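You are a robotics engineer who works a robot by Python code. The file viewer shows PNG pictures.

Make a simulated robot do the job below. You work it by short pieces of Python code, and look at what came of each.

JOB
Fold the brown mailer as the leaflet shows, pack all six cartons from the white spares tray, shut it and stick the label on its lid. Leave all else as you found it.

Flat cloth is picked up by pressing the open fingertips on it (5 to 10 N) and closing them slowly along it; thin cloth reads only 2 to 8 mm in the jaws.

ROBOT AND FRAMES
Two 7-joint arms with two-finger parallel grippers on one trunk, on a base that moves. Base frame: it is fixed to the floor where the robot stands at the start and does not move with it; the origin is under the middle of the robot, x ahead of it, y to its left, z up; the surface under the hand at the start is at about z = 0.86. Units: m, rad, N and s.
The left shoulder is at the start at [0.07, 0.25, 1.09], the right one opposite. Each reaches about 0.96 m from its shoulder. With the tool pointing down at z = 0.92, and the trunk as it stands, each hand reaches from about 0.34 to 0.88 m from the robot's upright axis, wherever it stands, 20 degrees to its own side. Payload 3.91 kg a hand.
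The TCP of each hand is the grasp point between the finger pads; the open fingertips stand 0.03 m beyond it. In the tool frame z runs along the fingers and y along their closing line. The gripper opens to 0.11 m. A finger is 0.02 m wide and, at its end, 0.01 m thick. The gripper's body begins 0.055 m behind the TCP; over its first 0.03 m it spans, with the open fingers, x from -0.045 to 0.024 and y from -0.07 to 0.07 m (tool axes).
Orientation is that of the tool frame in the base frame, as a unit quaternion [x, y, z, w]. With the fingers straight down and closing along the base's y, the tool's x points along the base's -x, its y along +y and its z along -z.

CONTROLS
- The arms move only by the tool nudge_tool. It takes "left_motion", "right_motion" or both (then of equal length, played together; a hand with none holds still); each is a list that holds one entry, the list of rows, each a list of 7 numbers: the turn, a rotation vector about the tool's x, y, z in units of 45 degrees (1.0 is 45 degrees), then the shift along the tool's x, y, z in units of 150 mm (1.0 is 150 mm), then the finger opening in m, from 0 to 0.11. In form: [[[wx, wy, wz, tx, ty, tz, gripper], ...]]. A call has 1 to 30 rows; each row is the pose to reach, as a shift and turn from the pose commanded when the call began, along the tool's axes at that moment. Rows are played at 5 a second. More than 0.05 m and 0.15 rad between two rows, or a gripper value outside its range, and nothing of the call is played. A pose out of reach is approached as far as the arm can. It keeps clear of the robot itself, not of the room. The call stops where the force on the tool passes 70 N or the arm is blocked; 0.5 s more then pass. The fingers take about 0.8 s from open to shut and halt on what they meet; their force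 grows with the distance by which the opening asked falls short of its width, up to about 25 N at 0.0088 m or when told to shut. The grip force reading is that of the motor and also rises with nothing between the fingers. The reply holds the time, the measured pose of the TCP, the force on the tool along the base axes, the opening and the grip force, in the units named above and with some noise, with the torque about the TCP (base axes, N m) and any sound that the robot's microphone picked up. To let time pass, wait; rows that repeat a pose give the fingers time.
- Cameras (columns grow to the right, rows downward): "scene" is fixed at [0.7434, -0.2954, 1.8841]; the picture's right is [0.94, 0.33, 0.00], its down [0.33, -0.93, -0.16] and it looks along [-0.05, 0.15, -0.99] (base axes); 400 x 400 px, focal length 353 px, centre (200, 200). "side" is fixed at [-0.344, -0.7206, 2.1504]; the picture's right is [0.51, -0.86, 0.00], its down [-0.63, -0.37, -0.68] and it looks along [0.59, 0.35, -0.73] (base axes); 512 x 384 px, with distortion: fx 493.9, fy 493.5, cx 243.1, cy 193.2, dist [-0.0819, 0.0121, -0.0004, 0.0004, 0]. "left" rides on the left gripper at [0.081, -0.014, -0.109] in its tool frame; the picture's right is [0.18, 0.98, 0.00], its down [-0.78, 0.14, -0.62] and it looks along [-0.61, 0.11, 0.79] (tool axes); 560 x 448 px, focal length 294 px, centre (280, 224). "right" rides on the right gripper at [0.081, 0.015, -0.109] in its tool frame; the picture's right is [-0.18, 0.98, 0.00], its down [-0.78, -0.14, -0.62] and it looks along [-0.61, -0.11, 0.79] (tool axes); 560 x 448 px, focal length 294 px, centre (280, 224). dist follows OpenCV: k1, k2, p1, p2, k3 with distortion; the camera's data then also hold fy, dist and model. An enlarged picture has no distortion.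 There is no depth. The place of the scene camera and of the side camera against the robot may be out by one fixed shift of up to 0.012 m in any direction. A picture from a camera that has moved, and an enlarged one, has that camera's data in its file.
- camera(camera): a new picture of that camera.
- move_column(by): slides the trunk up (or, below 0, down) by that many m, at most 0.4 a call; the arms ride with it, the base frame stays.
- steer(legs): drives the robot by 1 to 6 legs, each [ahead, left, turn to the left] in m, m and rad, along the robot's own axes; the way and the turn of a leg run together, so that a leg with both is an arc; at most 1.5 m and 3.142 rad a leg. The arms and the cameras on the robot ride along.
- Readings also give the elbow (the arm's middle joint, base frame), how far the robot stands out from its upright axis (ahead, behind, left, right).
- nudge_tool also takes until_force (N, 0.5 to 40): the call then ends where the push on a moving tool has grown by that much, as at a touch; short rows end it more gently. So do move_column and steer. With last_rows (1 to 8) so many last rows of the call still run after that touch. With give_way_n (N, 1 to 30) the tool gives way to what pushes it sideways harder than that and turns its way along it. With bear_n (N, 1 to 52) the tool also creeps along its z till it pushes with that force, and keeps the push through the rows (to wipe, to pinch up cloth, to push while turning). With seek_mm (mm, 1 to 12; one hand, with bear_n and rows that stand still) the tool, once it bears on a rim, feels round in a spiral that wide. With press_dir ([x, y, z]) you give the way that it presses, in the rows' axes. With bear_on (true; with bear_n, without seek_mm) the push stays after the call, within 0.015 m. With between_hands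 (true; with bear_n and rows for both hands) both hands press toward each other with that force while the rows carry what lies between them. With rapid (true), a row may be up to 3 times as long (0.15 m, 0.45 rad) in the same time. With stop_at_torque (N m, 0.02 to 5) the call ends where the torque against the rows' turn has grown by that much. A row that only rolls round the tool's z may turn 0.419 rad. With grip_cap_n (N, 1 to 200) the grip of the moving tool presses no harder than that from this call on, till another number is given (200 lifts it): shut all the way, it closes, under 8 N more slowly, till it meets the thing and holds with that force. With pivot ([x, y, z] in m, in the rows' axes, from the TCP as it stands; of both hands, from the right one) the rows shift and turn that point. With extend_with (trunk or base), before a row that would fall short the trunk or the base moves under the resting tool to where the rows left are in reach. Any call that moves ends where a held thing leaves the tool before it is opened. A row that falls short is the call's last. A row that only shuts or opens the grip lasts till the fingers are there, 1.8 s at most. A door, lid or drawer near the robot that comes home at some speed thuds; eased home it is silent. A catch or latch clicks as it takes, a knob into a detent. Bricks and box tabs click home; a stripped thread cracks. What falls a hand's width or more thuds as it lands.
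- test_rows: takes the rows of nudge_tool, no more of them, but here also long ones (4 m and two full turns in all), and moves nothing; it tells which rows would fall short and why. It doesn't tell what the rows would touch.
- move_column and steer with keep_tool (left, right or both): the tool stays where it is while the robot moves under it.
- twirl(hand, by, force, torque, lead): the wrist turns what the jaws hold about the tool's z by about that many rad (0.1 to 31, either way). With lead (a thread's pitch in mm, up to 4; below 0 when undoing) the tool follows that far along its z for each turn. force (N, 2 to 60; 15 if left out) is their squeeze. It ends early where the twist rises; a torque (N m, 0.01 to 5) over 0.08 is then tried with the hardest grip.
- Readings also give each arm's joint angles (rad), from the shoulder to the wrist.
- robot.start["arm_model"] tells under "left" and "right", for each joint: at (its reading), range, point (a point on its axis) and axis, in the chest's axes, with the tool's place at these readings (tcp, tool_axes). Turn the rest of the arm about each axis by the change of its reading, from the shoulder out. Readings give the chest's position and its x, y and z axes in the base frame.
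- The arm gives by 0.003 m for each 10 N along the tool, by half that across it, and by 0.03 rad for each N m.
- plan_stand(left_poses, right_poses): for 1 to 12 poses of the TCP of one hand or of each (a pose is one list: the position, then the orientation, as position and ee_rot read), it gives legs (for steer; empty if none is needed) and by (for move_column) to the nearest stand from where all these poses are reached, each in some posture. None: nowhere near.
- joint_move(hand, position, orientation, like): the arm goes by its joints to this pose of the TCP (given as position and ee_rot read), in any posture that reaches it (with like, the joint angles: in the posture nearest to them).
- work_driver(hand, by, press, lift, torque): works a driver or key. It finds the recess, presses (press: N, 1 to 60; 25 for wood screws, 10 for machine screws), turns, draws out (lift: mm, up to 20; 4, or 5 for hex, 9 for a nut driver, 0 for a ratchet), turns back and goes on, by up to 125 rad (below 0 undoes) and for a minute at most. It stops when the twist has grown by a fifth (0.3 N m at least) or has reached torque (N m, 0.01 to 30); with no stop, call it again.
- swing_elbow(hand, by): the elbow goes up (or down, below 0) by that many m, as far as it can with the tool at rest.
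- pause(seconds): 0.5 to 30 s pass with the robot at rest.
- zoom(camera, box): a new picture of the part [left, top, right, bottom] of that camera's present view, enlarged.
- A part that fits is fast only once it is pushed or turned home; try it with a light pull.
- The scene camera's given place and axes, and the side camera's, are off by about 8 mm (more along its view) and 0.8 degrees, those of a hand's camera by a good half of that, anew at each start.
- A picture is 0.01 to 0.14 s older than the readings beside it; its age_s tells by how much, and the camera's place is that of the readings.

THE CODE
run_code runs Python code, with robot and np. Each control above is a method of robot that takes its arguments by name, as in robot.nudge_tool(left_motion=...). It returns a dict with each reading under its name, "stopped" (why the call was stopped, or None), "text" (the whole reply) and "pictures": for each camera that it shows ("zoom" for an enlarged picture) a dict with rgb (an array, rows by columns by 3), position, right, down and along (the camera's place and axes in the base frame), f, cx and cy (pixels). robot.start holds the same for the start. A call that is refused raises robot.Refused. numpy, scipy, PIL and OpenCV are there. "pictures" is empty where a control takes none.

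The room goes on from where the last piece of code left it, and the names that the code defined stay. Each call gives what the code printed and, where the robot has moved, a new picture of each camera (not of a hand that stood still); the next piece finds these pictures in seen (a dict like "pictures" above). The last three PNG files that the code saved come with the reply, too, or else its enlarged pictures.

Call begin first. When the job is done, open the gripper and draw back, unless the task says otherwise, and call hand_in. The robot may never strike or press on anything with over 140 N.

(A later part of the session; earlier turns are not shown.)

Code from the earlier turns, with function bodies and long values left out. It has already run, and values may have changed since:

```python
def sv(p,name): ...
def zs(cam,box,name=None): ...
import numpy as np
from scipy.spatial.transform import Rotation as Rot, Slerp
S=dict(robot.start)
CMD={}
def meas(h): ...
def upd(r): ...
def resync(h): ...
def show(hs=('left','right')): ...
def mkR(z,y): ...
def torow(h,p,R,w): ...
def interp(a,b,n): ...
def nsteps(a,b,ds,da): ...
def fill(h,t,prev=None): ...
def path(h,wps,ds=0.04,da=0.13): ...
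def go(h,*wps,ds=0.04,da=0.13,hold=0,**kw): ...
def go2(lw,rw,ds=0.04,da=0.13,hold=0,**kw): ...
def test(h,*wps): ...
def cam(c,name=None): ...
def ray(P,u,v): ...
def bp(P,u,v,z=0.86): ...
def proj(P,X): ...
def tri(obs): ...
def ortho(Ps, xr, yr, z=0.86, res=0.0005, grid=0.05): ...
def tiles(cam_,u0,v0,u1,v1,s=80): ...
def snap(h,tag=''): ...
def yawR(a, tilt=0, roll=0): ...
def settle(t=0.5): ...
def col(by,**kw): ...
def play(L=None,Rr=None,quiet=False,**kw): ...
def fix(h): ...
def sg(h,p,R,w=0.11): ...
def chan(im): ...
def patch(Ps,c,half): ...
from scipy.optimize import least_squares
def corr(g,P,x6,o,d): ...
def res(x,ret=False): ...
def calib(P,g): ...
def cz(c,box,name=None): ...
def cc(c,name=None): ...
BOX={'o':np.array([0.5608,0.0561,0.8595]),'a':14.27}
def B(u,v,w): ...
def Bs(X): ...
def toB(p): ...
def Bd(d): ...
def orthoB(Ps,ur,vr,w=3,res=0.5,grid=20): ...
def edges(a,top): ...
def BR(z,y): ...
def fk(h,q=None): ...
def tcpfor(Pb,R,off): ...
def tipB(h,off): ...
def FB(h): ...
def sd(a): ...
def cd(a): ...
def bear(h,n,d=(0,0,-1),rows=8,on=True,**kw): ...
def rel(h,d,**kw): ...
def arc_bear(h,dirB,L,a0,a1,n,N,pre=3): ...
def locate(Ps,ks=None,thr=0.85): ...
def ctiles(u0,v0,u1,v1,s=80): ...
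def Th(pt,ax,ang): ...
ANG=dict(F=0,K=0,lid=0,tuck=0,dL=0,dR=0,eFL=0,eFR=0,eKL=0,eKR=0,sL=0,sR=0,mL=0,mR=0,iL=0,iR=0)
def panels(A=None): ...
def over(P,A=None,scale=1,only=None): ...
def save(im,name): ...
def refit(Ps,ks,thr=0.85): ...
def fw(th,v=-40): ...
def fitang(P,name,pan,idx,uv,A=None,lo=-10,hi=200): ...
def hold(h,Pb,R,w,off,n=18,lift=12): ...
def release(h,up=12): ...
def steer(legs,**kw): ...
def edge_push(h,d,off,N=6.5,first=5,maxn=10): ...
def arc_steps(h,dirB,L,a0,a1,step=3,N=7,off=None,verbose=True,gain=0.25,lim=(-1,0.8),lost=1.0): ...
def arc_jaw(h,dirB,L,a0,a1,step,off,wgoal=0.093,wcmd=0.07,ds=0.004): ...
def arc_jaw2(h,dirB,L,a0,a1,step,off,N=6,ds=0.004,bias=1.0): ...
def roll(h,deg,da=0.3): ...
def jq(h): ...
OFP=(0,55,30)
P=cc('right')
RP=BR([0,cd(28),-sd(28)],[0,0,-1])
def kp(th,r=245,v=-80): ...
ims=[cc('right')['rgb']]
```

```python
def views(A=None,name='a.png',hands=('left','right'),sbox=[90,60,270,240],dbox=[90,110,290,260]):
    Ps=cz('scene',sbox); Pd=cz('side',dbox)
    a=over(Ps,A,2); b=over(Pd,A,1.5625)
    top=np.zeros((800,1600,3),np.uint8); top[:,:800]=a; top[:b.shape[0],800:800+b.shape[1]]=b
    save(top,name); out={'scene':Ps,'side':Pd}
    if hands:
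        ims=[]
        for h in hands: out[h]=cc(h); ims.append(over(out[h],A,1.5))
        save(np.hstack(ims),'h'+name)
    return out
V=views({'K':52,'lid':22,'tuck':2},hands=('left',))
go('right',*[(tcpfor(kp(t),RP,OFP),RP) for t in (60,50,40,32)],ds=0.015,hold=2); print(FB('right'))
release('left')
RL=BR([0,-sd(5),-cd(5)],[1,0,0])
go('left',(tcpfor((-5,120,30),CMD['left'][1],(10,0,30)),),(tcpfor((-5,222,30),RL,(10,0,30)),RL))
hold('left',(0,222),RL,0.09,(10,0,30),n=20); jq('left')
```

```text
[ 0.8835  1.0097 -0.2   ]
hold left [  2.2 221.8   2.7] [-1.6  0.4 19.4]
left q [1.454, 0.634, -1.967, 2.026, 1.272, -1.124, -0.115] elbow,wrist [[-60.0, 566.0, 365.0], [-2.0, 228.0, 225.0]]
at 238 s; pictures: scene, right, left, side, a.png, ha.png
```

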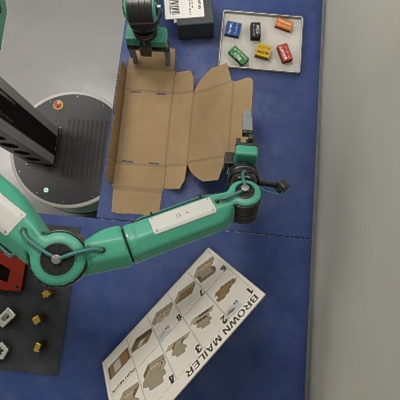

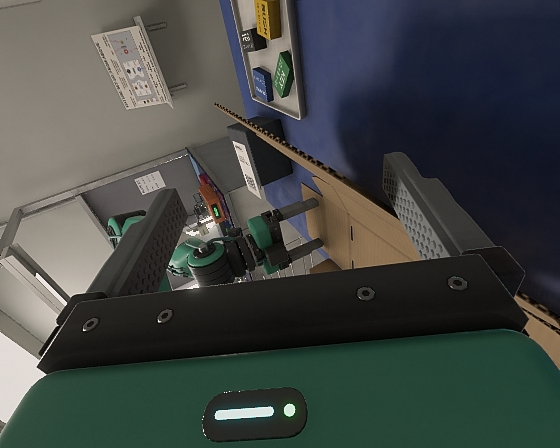

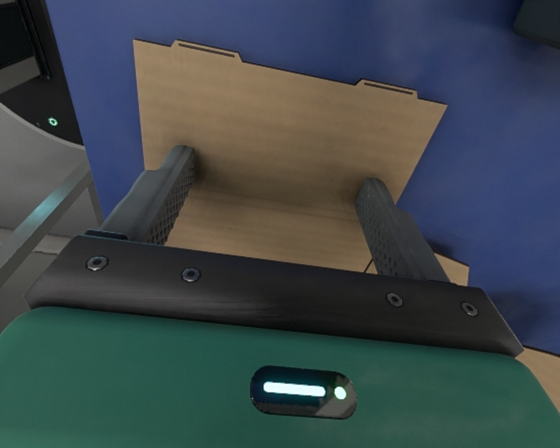

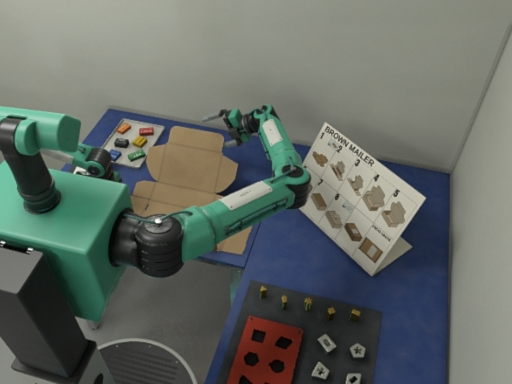

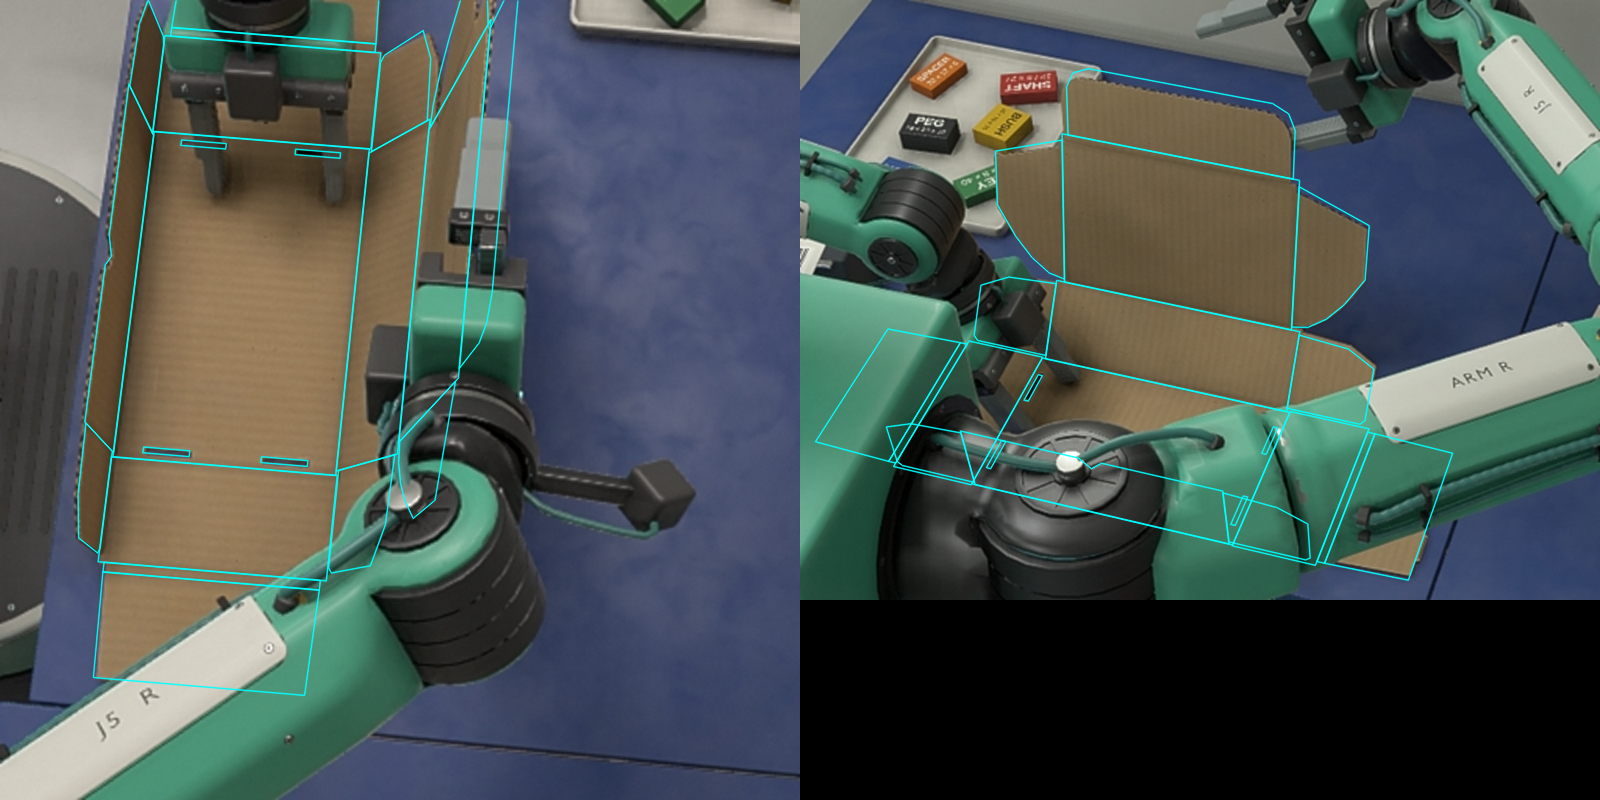

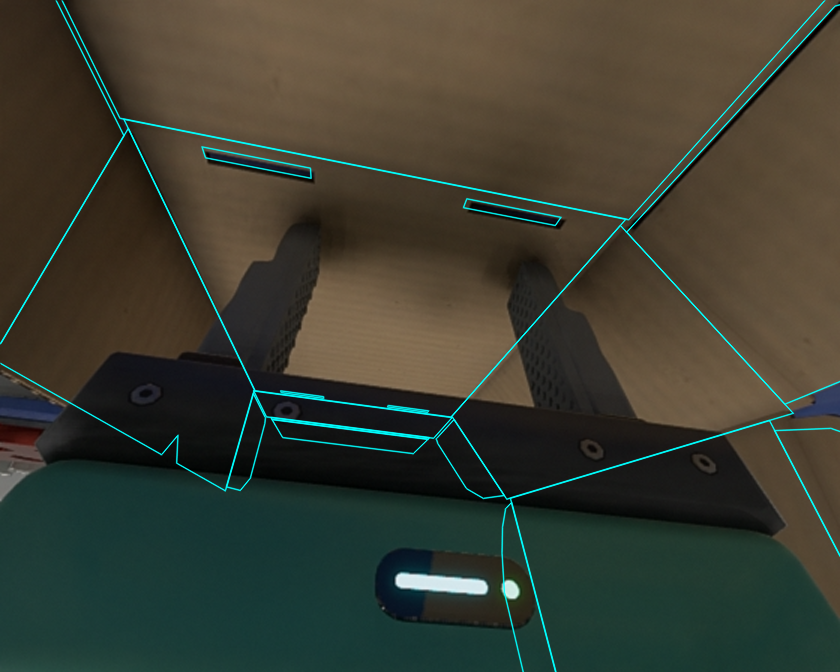

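```python
for seg in ([40,50,60,70,80],[90,100,110,115]):
    go('right',*[(tcpfor(kp(t,243,-78),RP,OFP),RP) for t in seg],ds=0.012,hold=2); print(seg[-1],tipB('right',OFP).round(1),FB('right').round(1),FB('left').round(1)); jq('right')
V=views({'K':97,'lid':28,'tuck':4},sbox=[80,40,260,220],dbox=[70,110,270,260])
```

```text
80 [115.4 -78.4 238. ] [ 1.   0.4 -0.5] [-2.4  1.6 19.8]
right q [1.51, 1.059, -1.538, 1.84, -0.677, 0.878, 0.428] elbow,wrist [[-164.0, -497.0, 397.0], [109.0, -247.0, 393.0]]
115 [-29.5 -75.5 222.5] [ 0.4 -0.7  1.1] [-2.7  1.5 20.7]
right q [1.459, 1.316, -1.56, 2.278, -0.803, 0.71, 0.545] elbow,wrist [[-258.0, -540.0, 396.0], [-35.0, -245.0, 375.0]]
at 246 s; pictures: scene, right, side, a.png, ha.png
```

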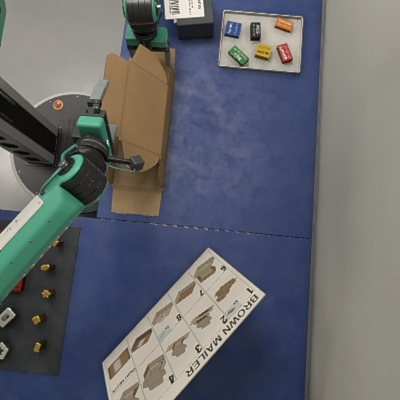

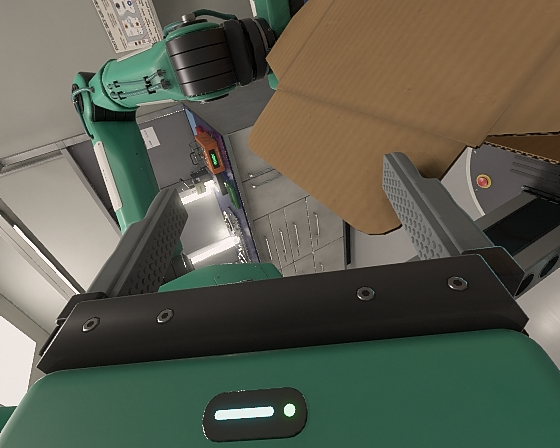

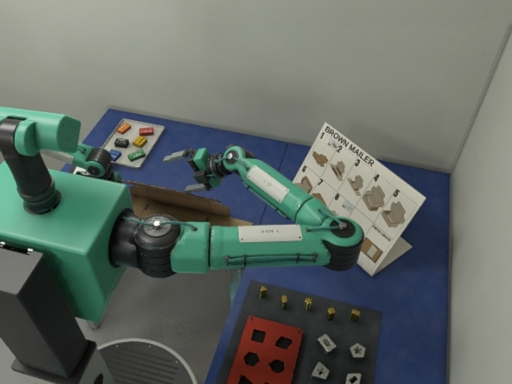

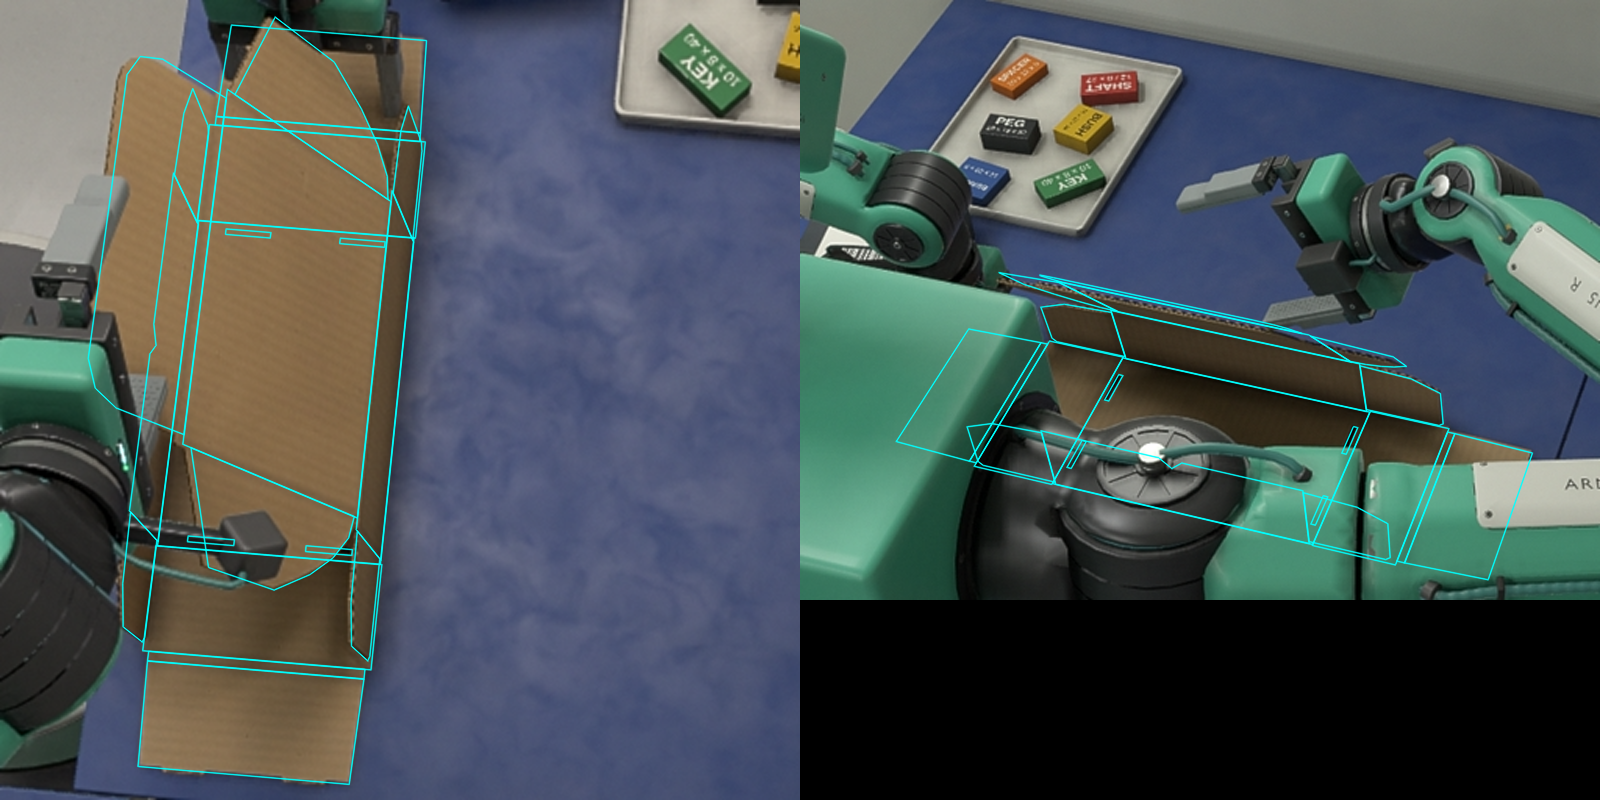

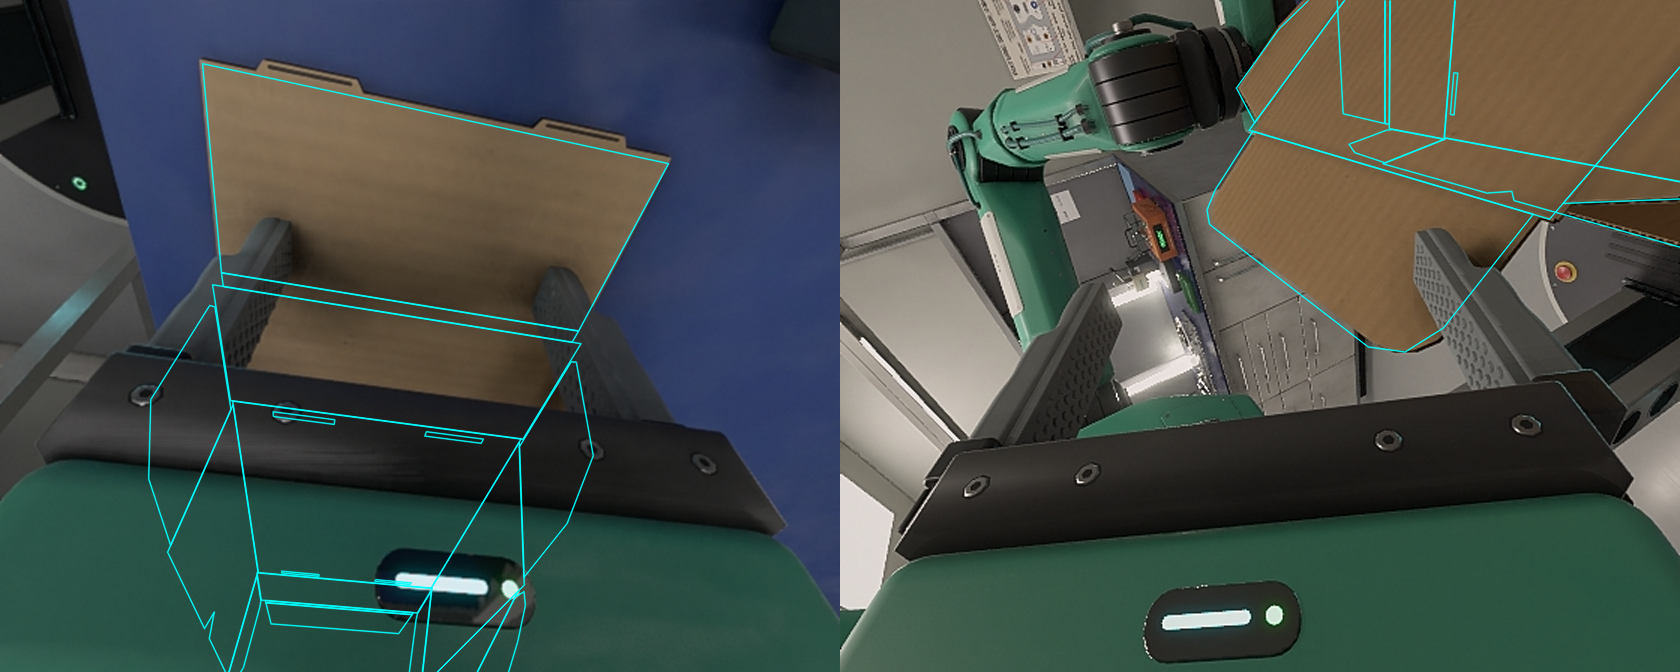

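```python
test('right',*[(tcpfor(kp(t,241,-78),RP,OFP),RP) for t in (125,135,148)])
go('right',*[(tcpfor(kp(t,241,-78),RP,OFP),RP) for t in (122,130,136,142,148)],ds=0.012,hold=3); print(tipB('right',OFP).round(1),FB('right').round(1),FB('left').round(1)); jq('right')
V=views({'K':130,'lid':28,'tuck':4},sbox=[50,40,230,220],dbox=[70,110,270,260],hands=None,name='a.png')
go('right',*[(tcpfor(kp(t,241,-78),RP,OFP),RP) for t in (140,130,120,110,100,90,80)],ds=0.015,hold=3)
V=views({'K':88,'lid':10,'tuck':0},sbox=[80,40,260,220],dbox=[70,110,270,260],hands=None,name='b.png')
```

```text
every row is in reach
[-131.9  -76.6  126.8] [-0.4 -0.4  1.1] [-2.3  1.4 21.1]
right q [1.211, 1.447, -1.707, 2.473, -0.986, 0.489, 0.382] elbow,wrist [[-314.0, -553.0, 382.0], [-136.0, -245.0, 279.0]]
at 255 s; pictures: scene, right, side, a.png, b.png
```

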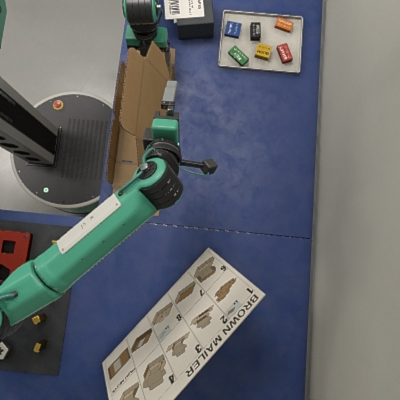

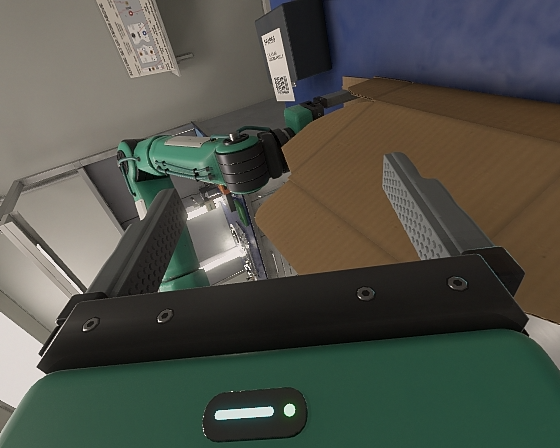

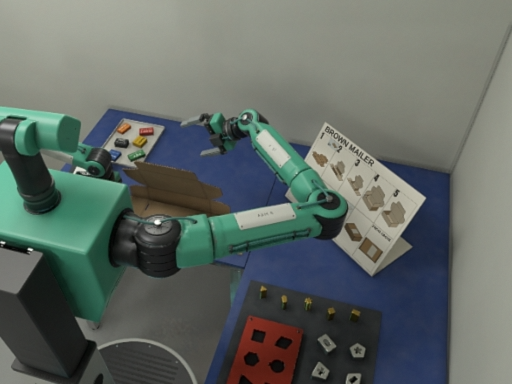

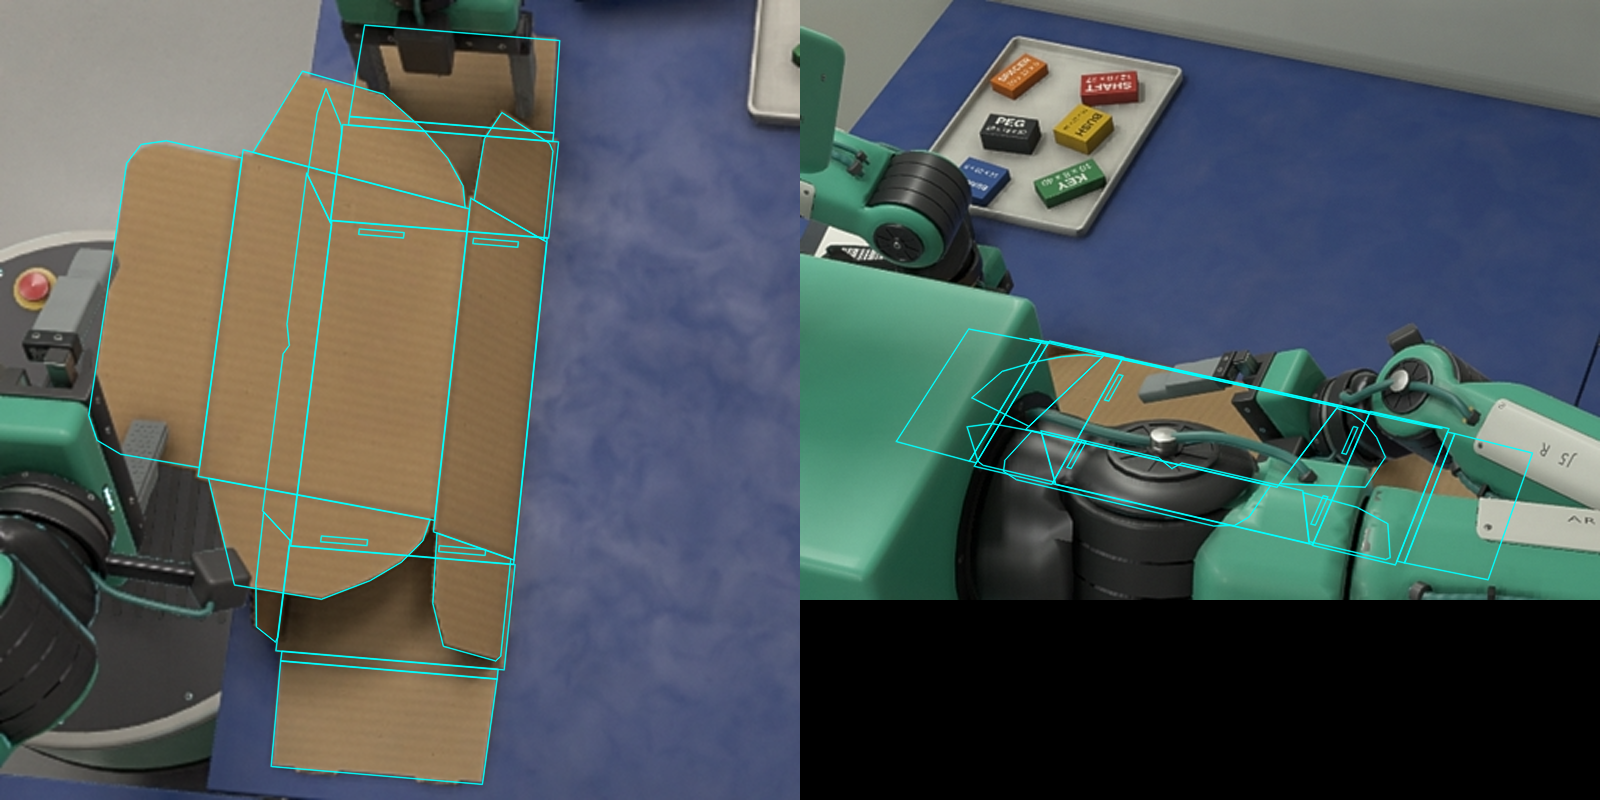

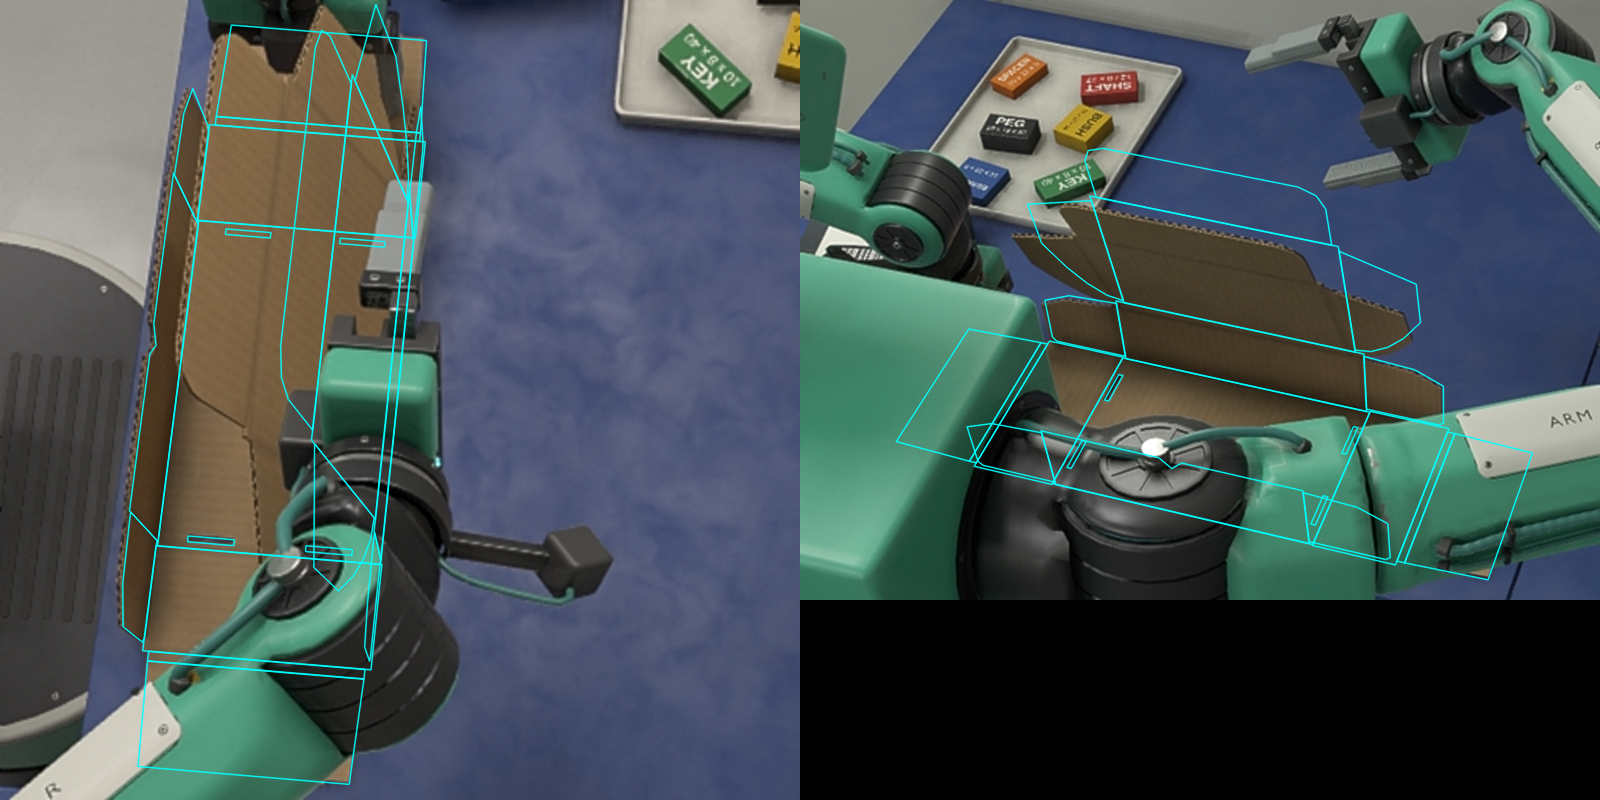

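```python
def fitpts(obs,names,A=None):
    A={**ANG,**(A or {})}
    def f(x):
        pn=panels({**A,**dict(zip(names,x))}); out=[]
        for P,pan,idx,uv in obs:
            if isinstance(idx,int): out+=list(proj(P,Bs(pn[pan][idx]))[0]-np.array(uv))
            else:
                q=proj(P,Bs(pn[pan][list(idx)])); d=q[1]-q[0]; d/=np.linalg.norm(d); out.append((np.array(uv)-q[0])@np.array([-d[1],d[0]]))
        return np.array(out)
    s=least_squares(f,[A[n] for n in names]); r=dict(zip(names,s.x.round(1).tolist())); print(r,'res',np.abs(s.fun).max().round(1)); return r
ANG.update(fitpts([(V['side'],'tuck',(3,4),((1200-800)/1.5625,232/1.5625)),(V['side'],'dL',5,((1015-800)/1.5625,236/1.5625)),(V['scene'],'lid',1,(245/2,428/2)),(V['scene'],'tuck',(3,4),(190/2,250/2)),(V['scene'],'dL',5,(325/2,6/2))],['K','lid','tuck'],{'K':92,'lid':18}))
def pegpose(phi,vtip=-106,umin=77,w1=57,el=4):
    e=np.array([-sd(phi),0,cd(phi)]); R=BR([0,cd(el),-sd(el)],-e)
    cs=np.array([(x,y,30) for x in(-10,10) for y in(55,68)],float)
    cb=Rot.from_euler('z',-BOX['a'],degrees=True).apply(R.apply(cs))
    t=np.array([umin-cb[:,0].min(),vtip-cb[:,1].mean(),w1-cb[:,2].mean()])
    return B(*t),R
p,R=pegpose(45,-205,84)
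print(toB(p))
test('right',(B(130,-200,230),),(p+[0,0,0.05],R),(p,R),pegpose(45,-106,84),pegpose(0),pegpose(-30))
```

```text
{'K': 95.8, 'lid': 13.0, 'tuck': 5.7} res 5.3
[  52.1242 -231.8971  102.4209]
every row is in reach
at 255 s; pictures: scene, side
```

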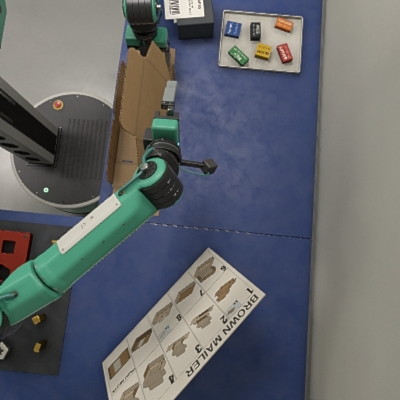

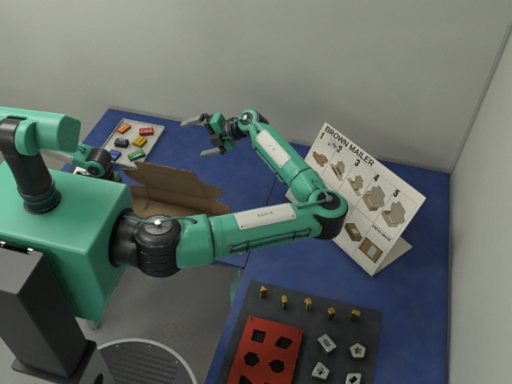

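```python
resync('left'); bear('left',28); print(FB('left'))
go('right',(B(130,-215,240),),(p+[0,0,0.08],R),(p,R),hold=1); fix('right'); jq('right')
go('right',pegpose(45,-160,84),ds=0.015,hold=1)
V=views(None,sbox=[80,60,260,240],dbox=[120,130,320,280],hands=('right',))
```

```text
[-3.5213  1.9521 25.8   ]
right q [0.745, 1.197, -1.271, 1.536, -0.175, 1.196, -1.272] elbow,wrist [[-262.0, -524.0, 292.0], [48.0, -421.0, 117.0]]
at 262 s; pictures: scene, right, side, a.png, ha.png
```

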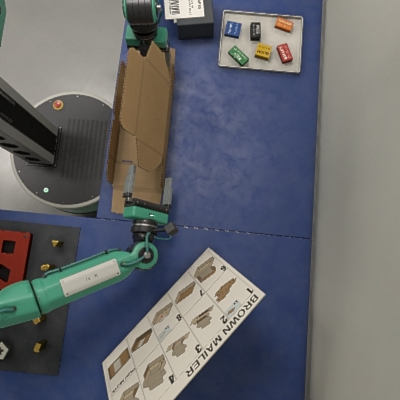

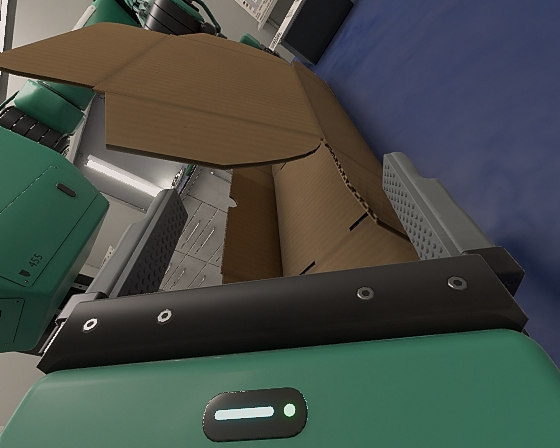

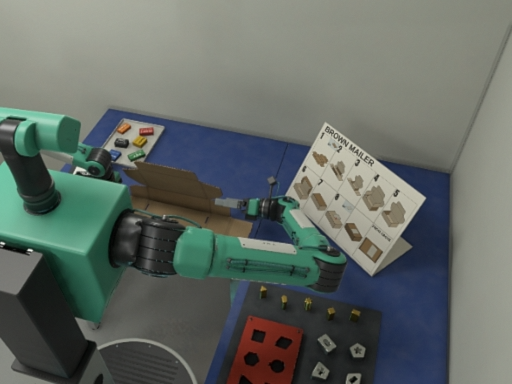

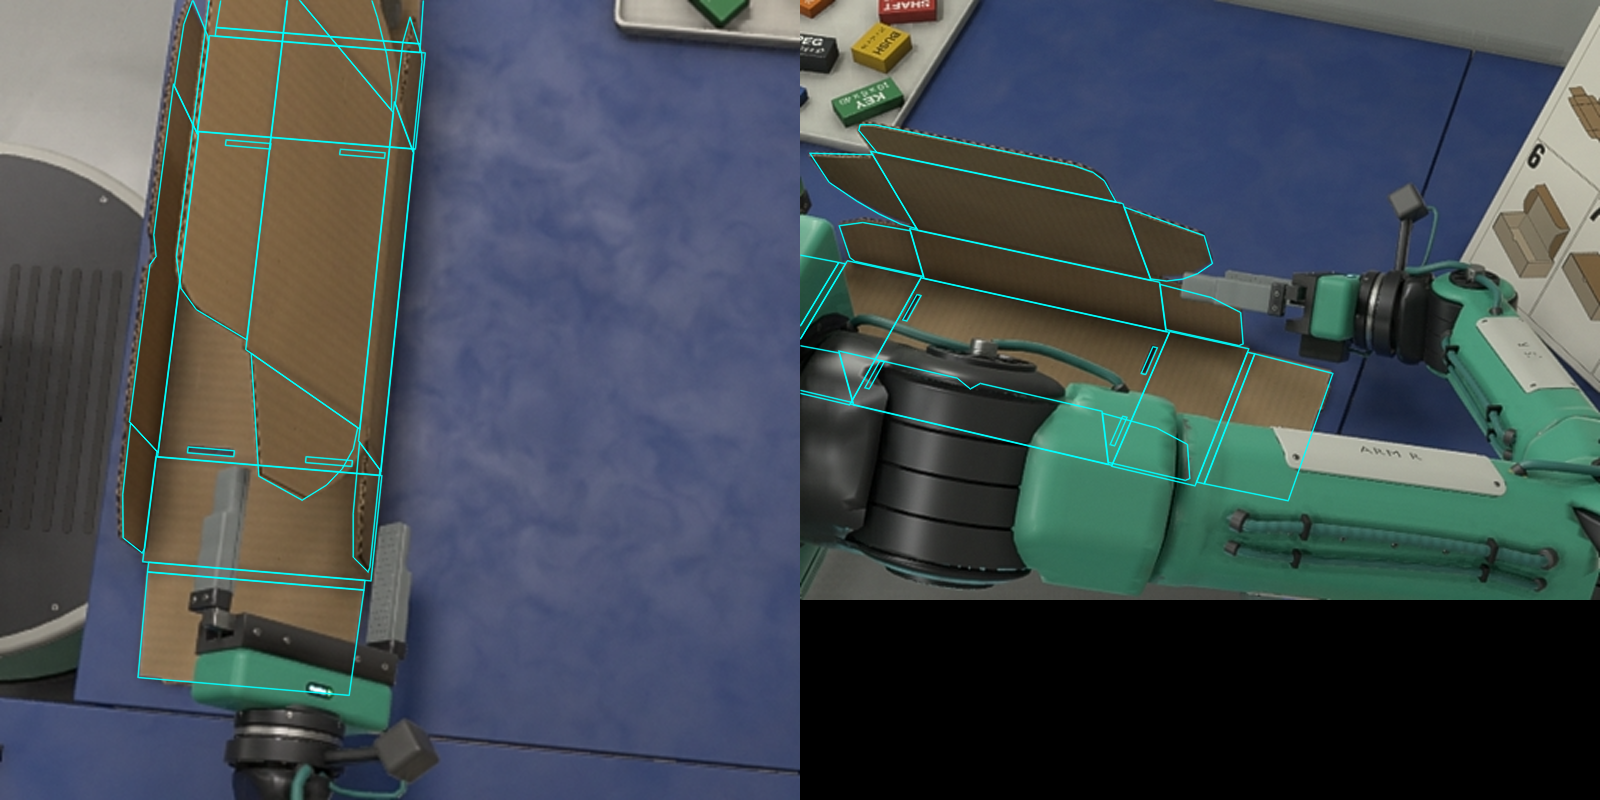

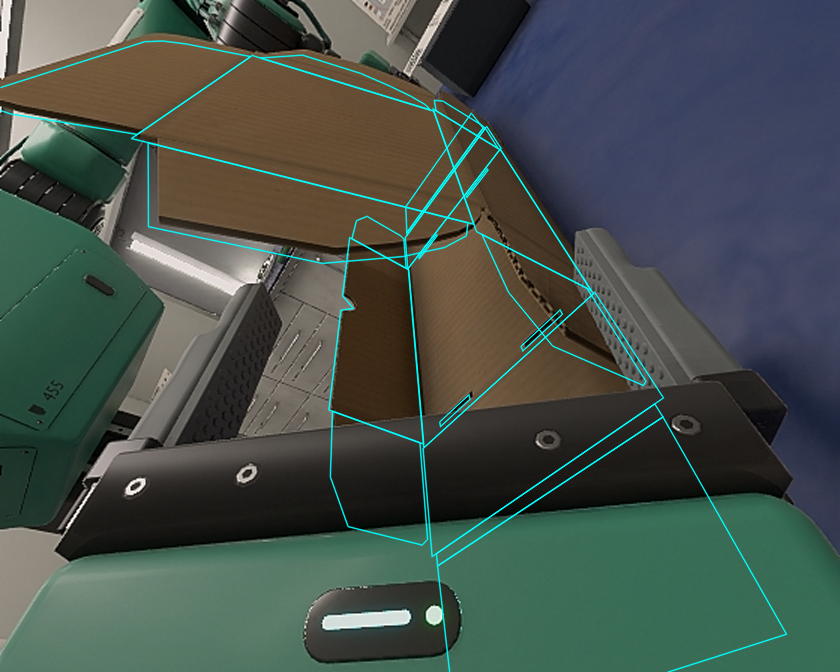

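```python
ANG.update(K=91,lid=19,tuck=3)
go('right',pegpose(45,-106,84),ds=0.008,hold=1); print(FB('right'))
for phis in ((35,25,15),(8,0),(-8,-15),(-22,)):
    go('right',*[pegpose(ph,-106,78) for ph in phis],ds=0.008,da=0.08,hold=2); print(phis[-1],FB('right').round(1),S['right_torque'],FB('left').round(1),S['right_width'])
    if np.linalg.norm(FB('right'))>12: break
V=views({'K':88,'lid':-35},sbox=[80,40,260,220],dbox=[120,90,320,240],hands=('right',))
```

```text
[0.1977 0.3618 0.    ]
15 [ 2.  -0.1 -0.5] [0.06, -0.22, -0.03] [-3.7  2.5 28.9] 0.1099
0 [ 1.5  0.1 -1.5] [-0.04, -0.31, -0.05] [-2.6  2.3 29.9] 0.1098
-15 [ 3.9  0.8 -0.2] [0.12, -0.39, -0.08] [-3.   1.1 28.5] 0.1099
-22 [ 3.4  1.2 -0.6] [0.12, -0.37, -0.09] [-3.6  1.2 28.2] 0.1098
at 269 s; pictures: scene, right, side, a.png, ha.png
```

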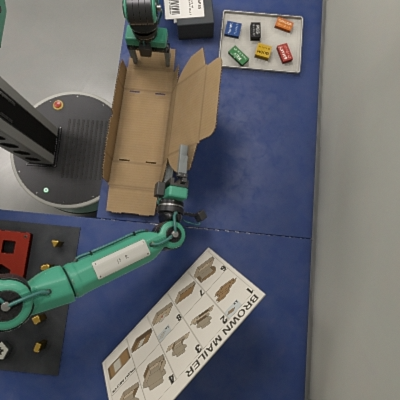

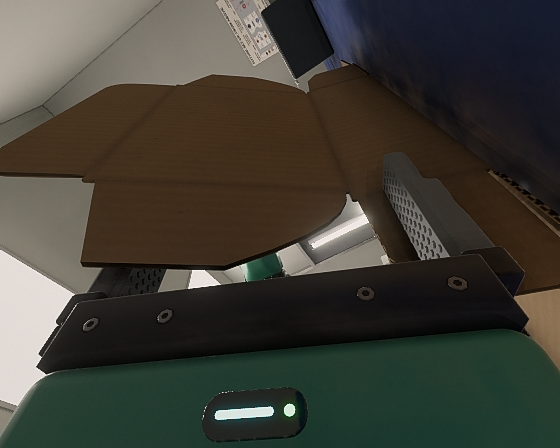

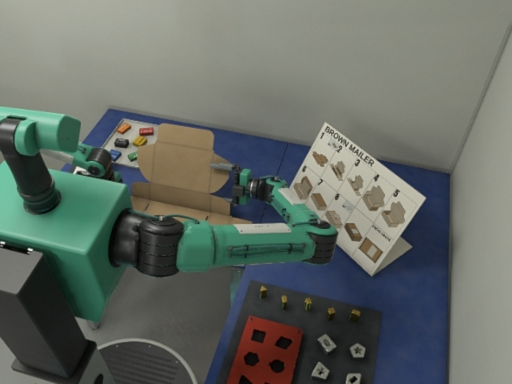

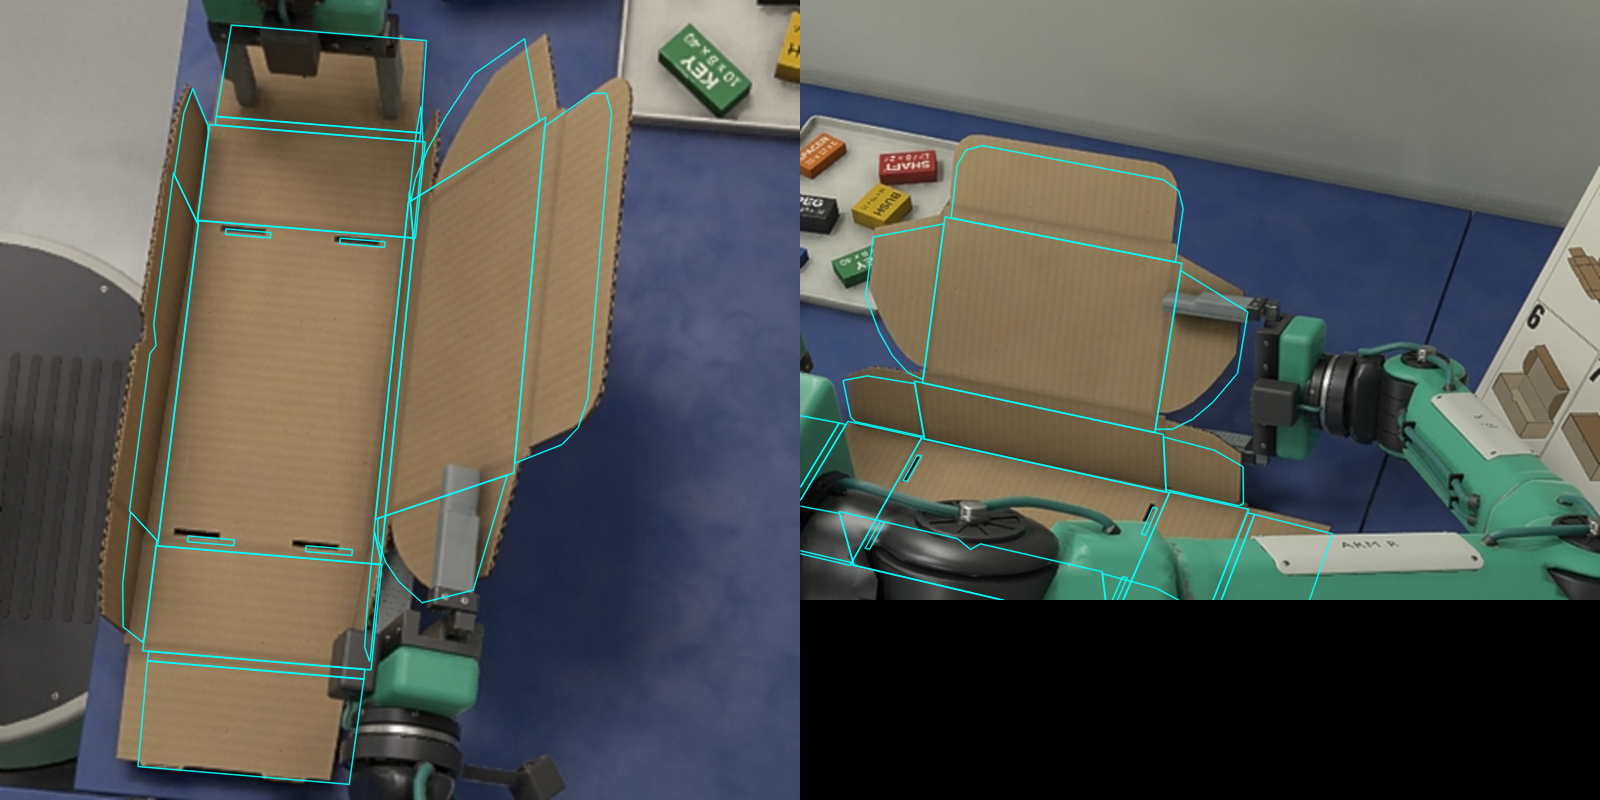

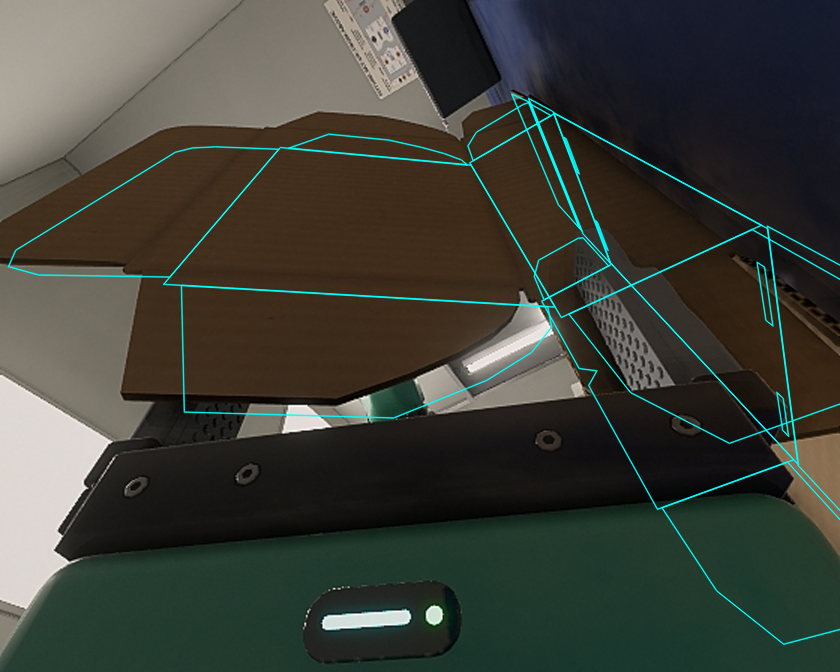

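```python
go('right',*[pegpose(ph,-106,u) for ph,u in((-10,80),(5,84),(20,90),(30,94))],ds=0.008,da=0.08,hold=2); print(FB('right').round(1))
go('right',pegpose(30,-200,94),ds=0.02)
go('right',(B(40,-300,200),))
refit(ctiles(90,70,200,240),['sl1','sl2','sr1','sr2','Lw_b','Lw_f','Rw_b','Rw_f'],thr=0.75)
V=views({'K':88,'lid':-5},sbox=[80,40,260,220],dbox=[120,90,320,240],hands=('right',))
```

```text
[-0.5  0.5 -0.1]
refit 5 of 6 shift [-4.7  0.2] turn -0.82 err 0.8 {'o': array([0.4565, 0.0253, 0.8595]), 'a': np.float64(13.796167585533645)}
at 275 s; pictures: scene, right, side, a.png, ha.png
```

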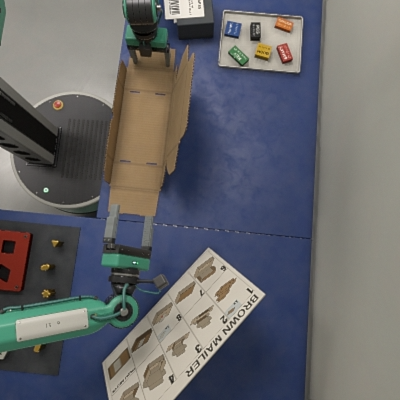

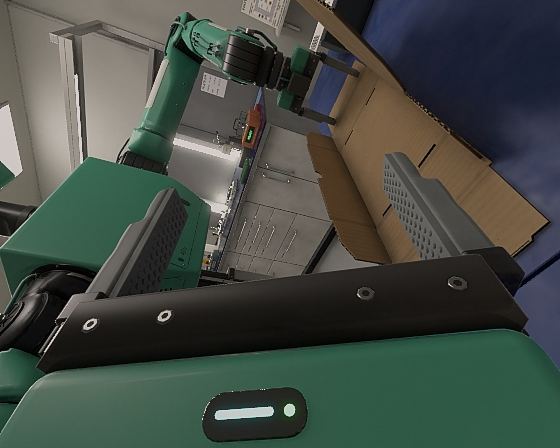

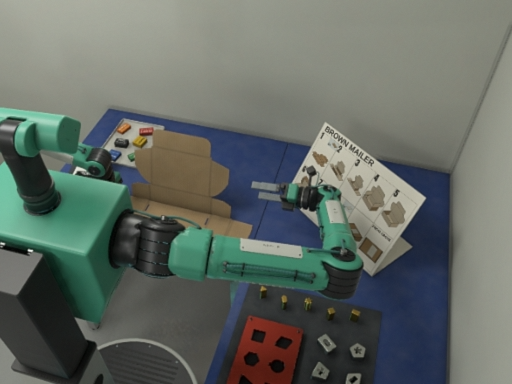

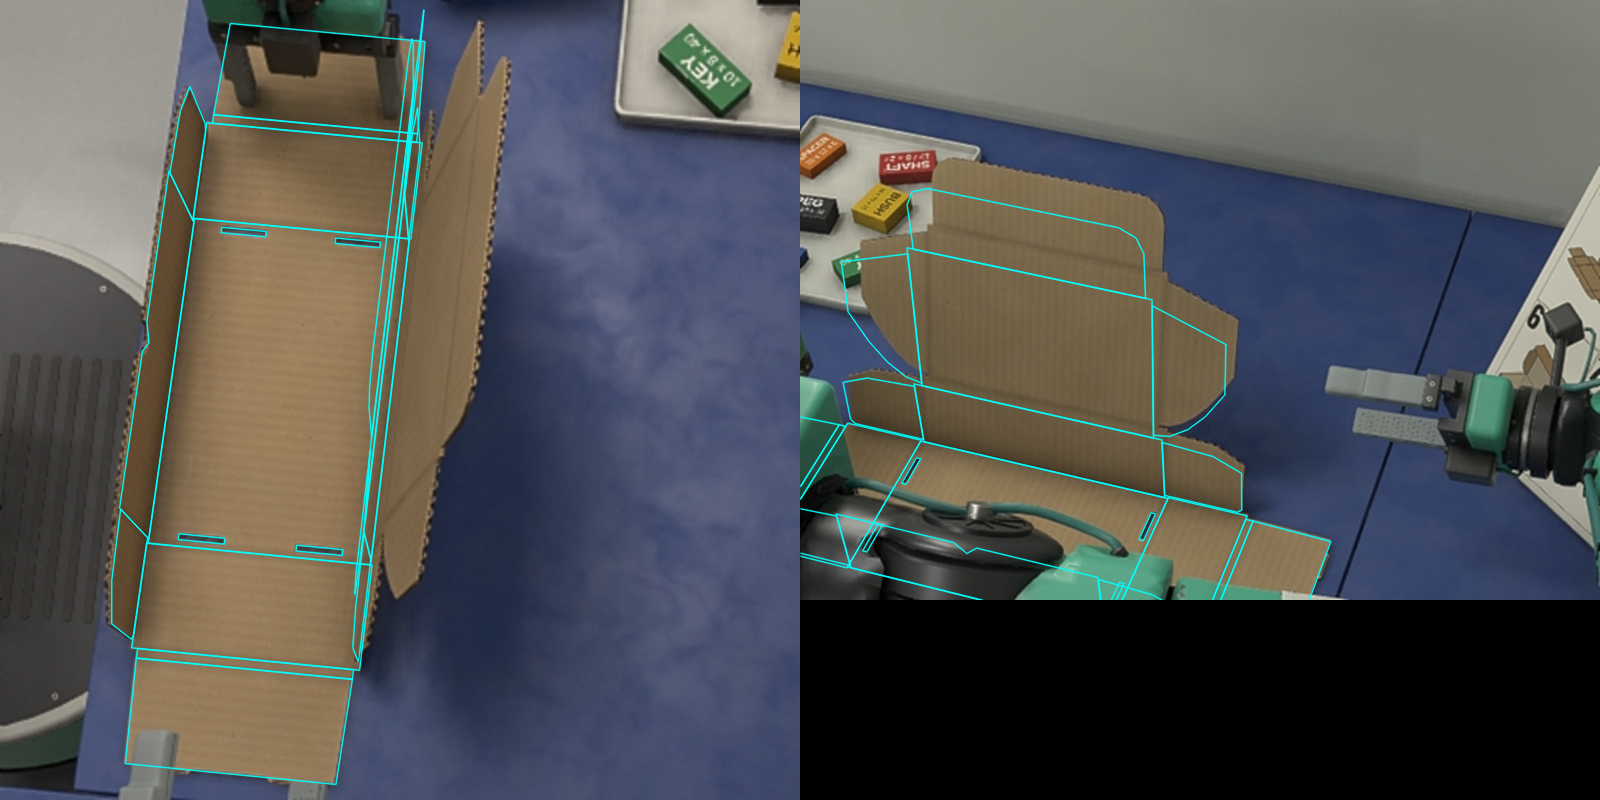

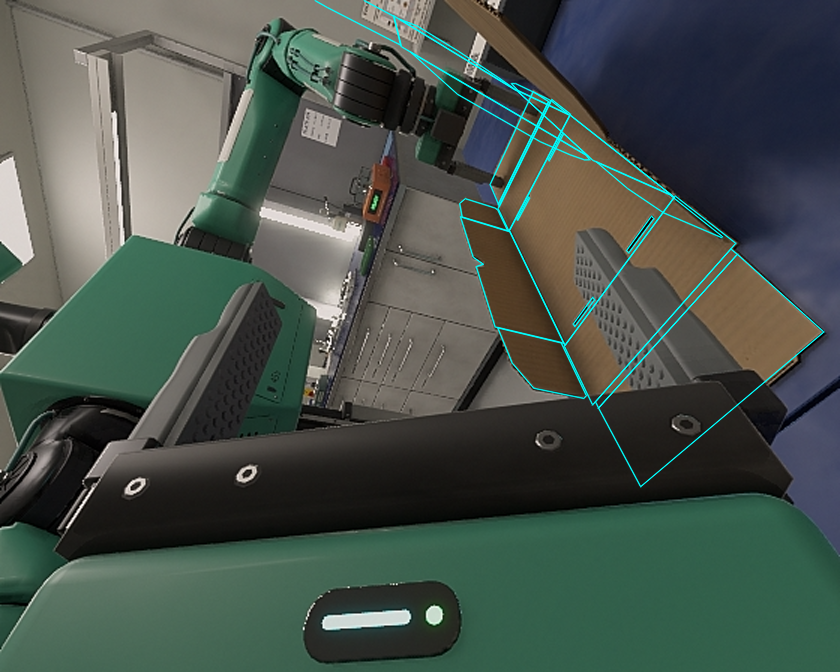

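```python
sc=lambda u,v:(u/2,v/2)
sdp=lambda u,v:((u-800)/1.5625,v/1.5625)
ANG.update(fitpts([(V['scene'],'dL',5,sc(481,22)),(V['scene'],'lid',1,sc(442,450)),(V['scene'],'tuck',(3,4),sc(495,200)),(V['side'],'dL',5,sdp(860,240)),(V['side'],'dR',5,sdp(1238,319)),(V['side'],'lid',1,sdp(1167,272)),(V['side'],'tuck',(3,4),sdp(1050,178)),(V['scene'],'eKL',3,sc(432,111)),(V['side'],'eKR',3,sdp(1245,466))],['K','lid','tuck'],{'K':80,'lid':-8}))
```

```text
{'K': 76.8, 'lid': -3.6, 'tuck': 1.6} res 4.0
at 275 s; pictures: none, as the robot has not moved
```

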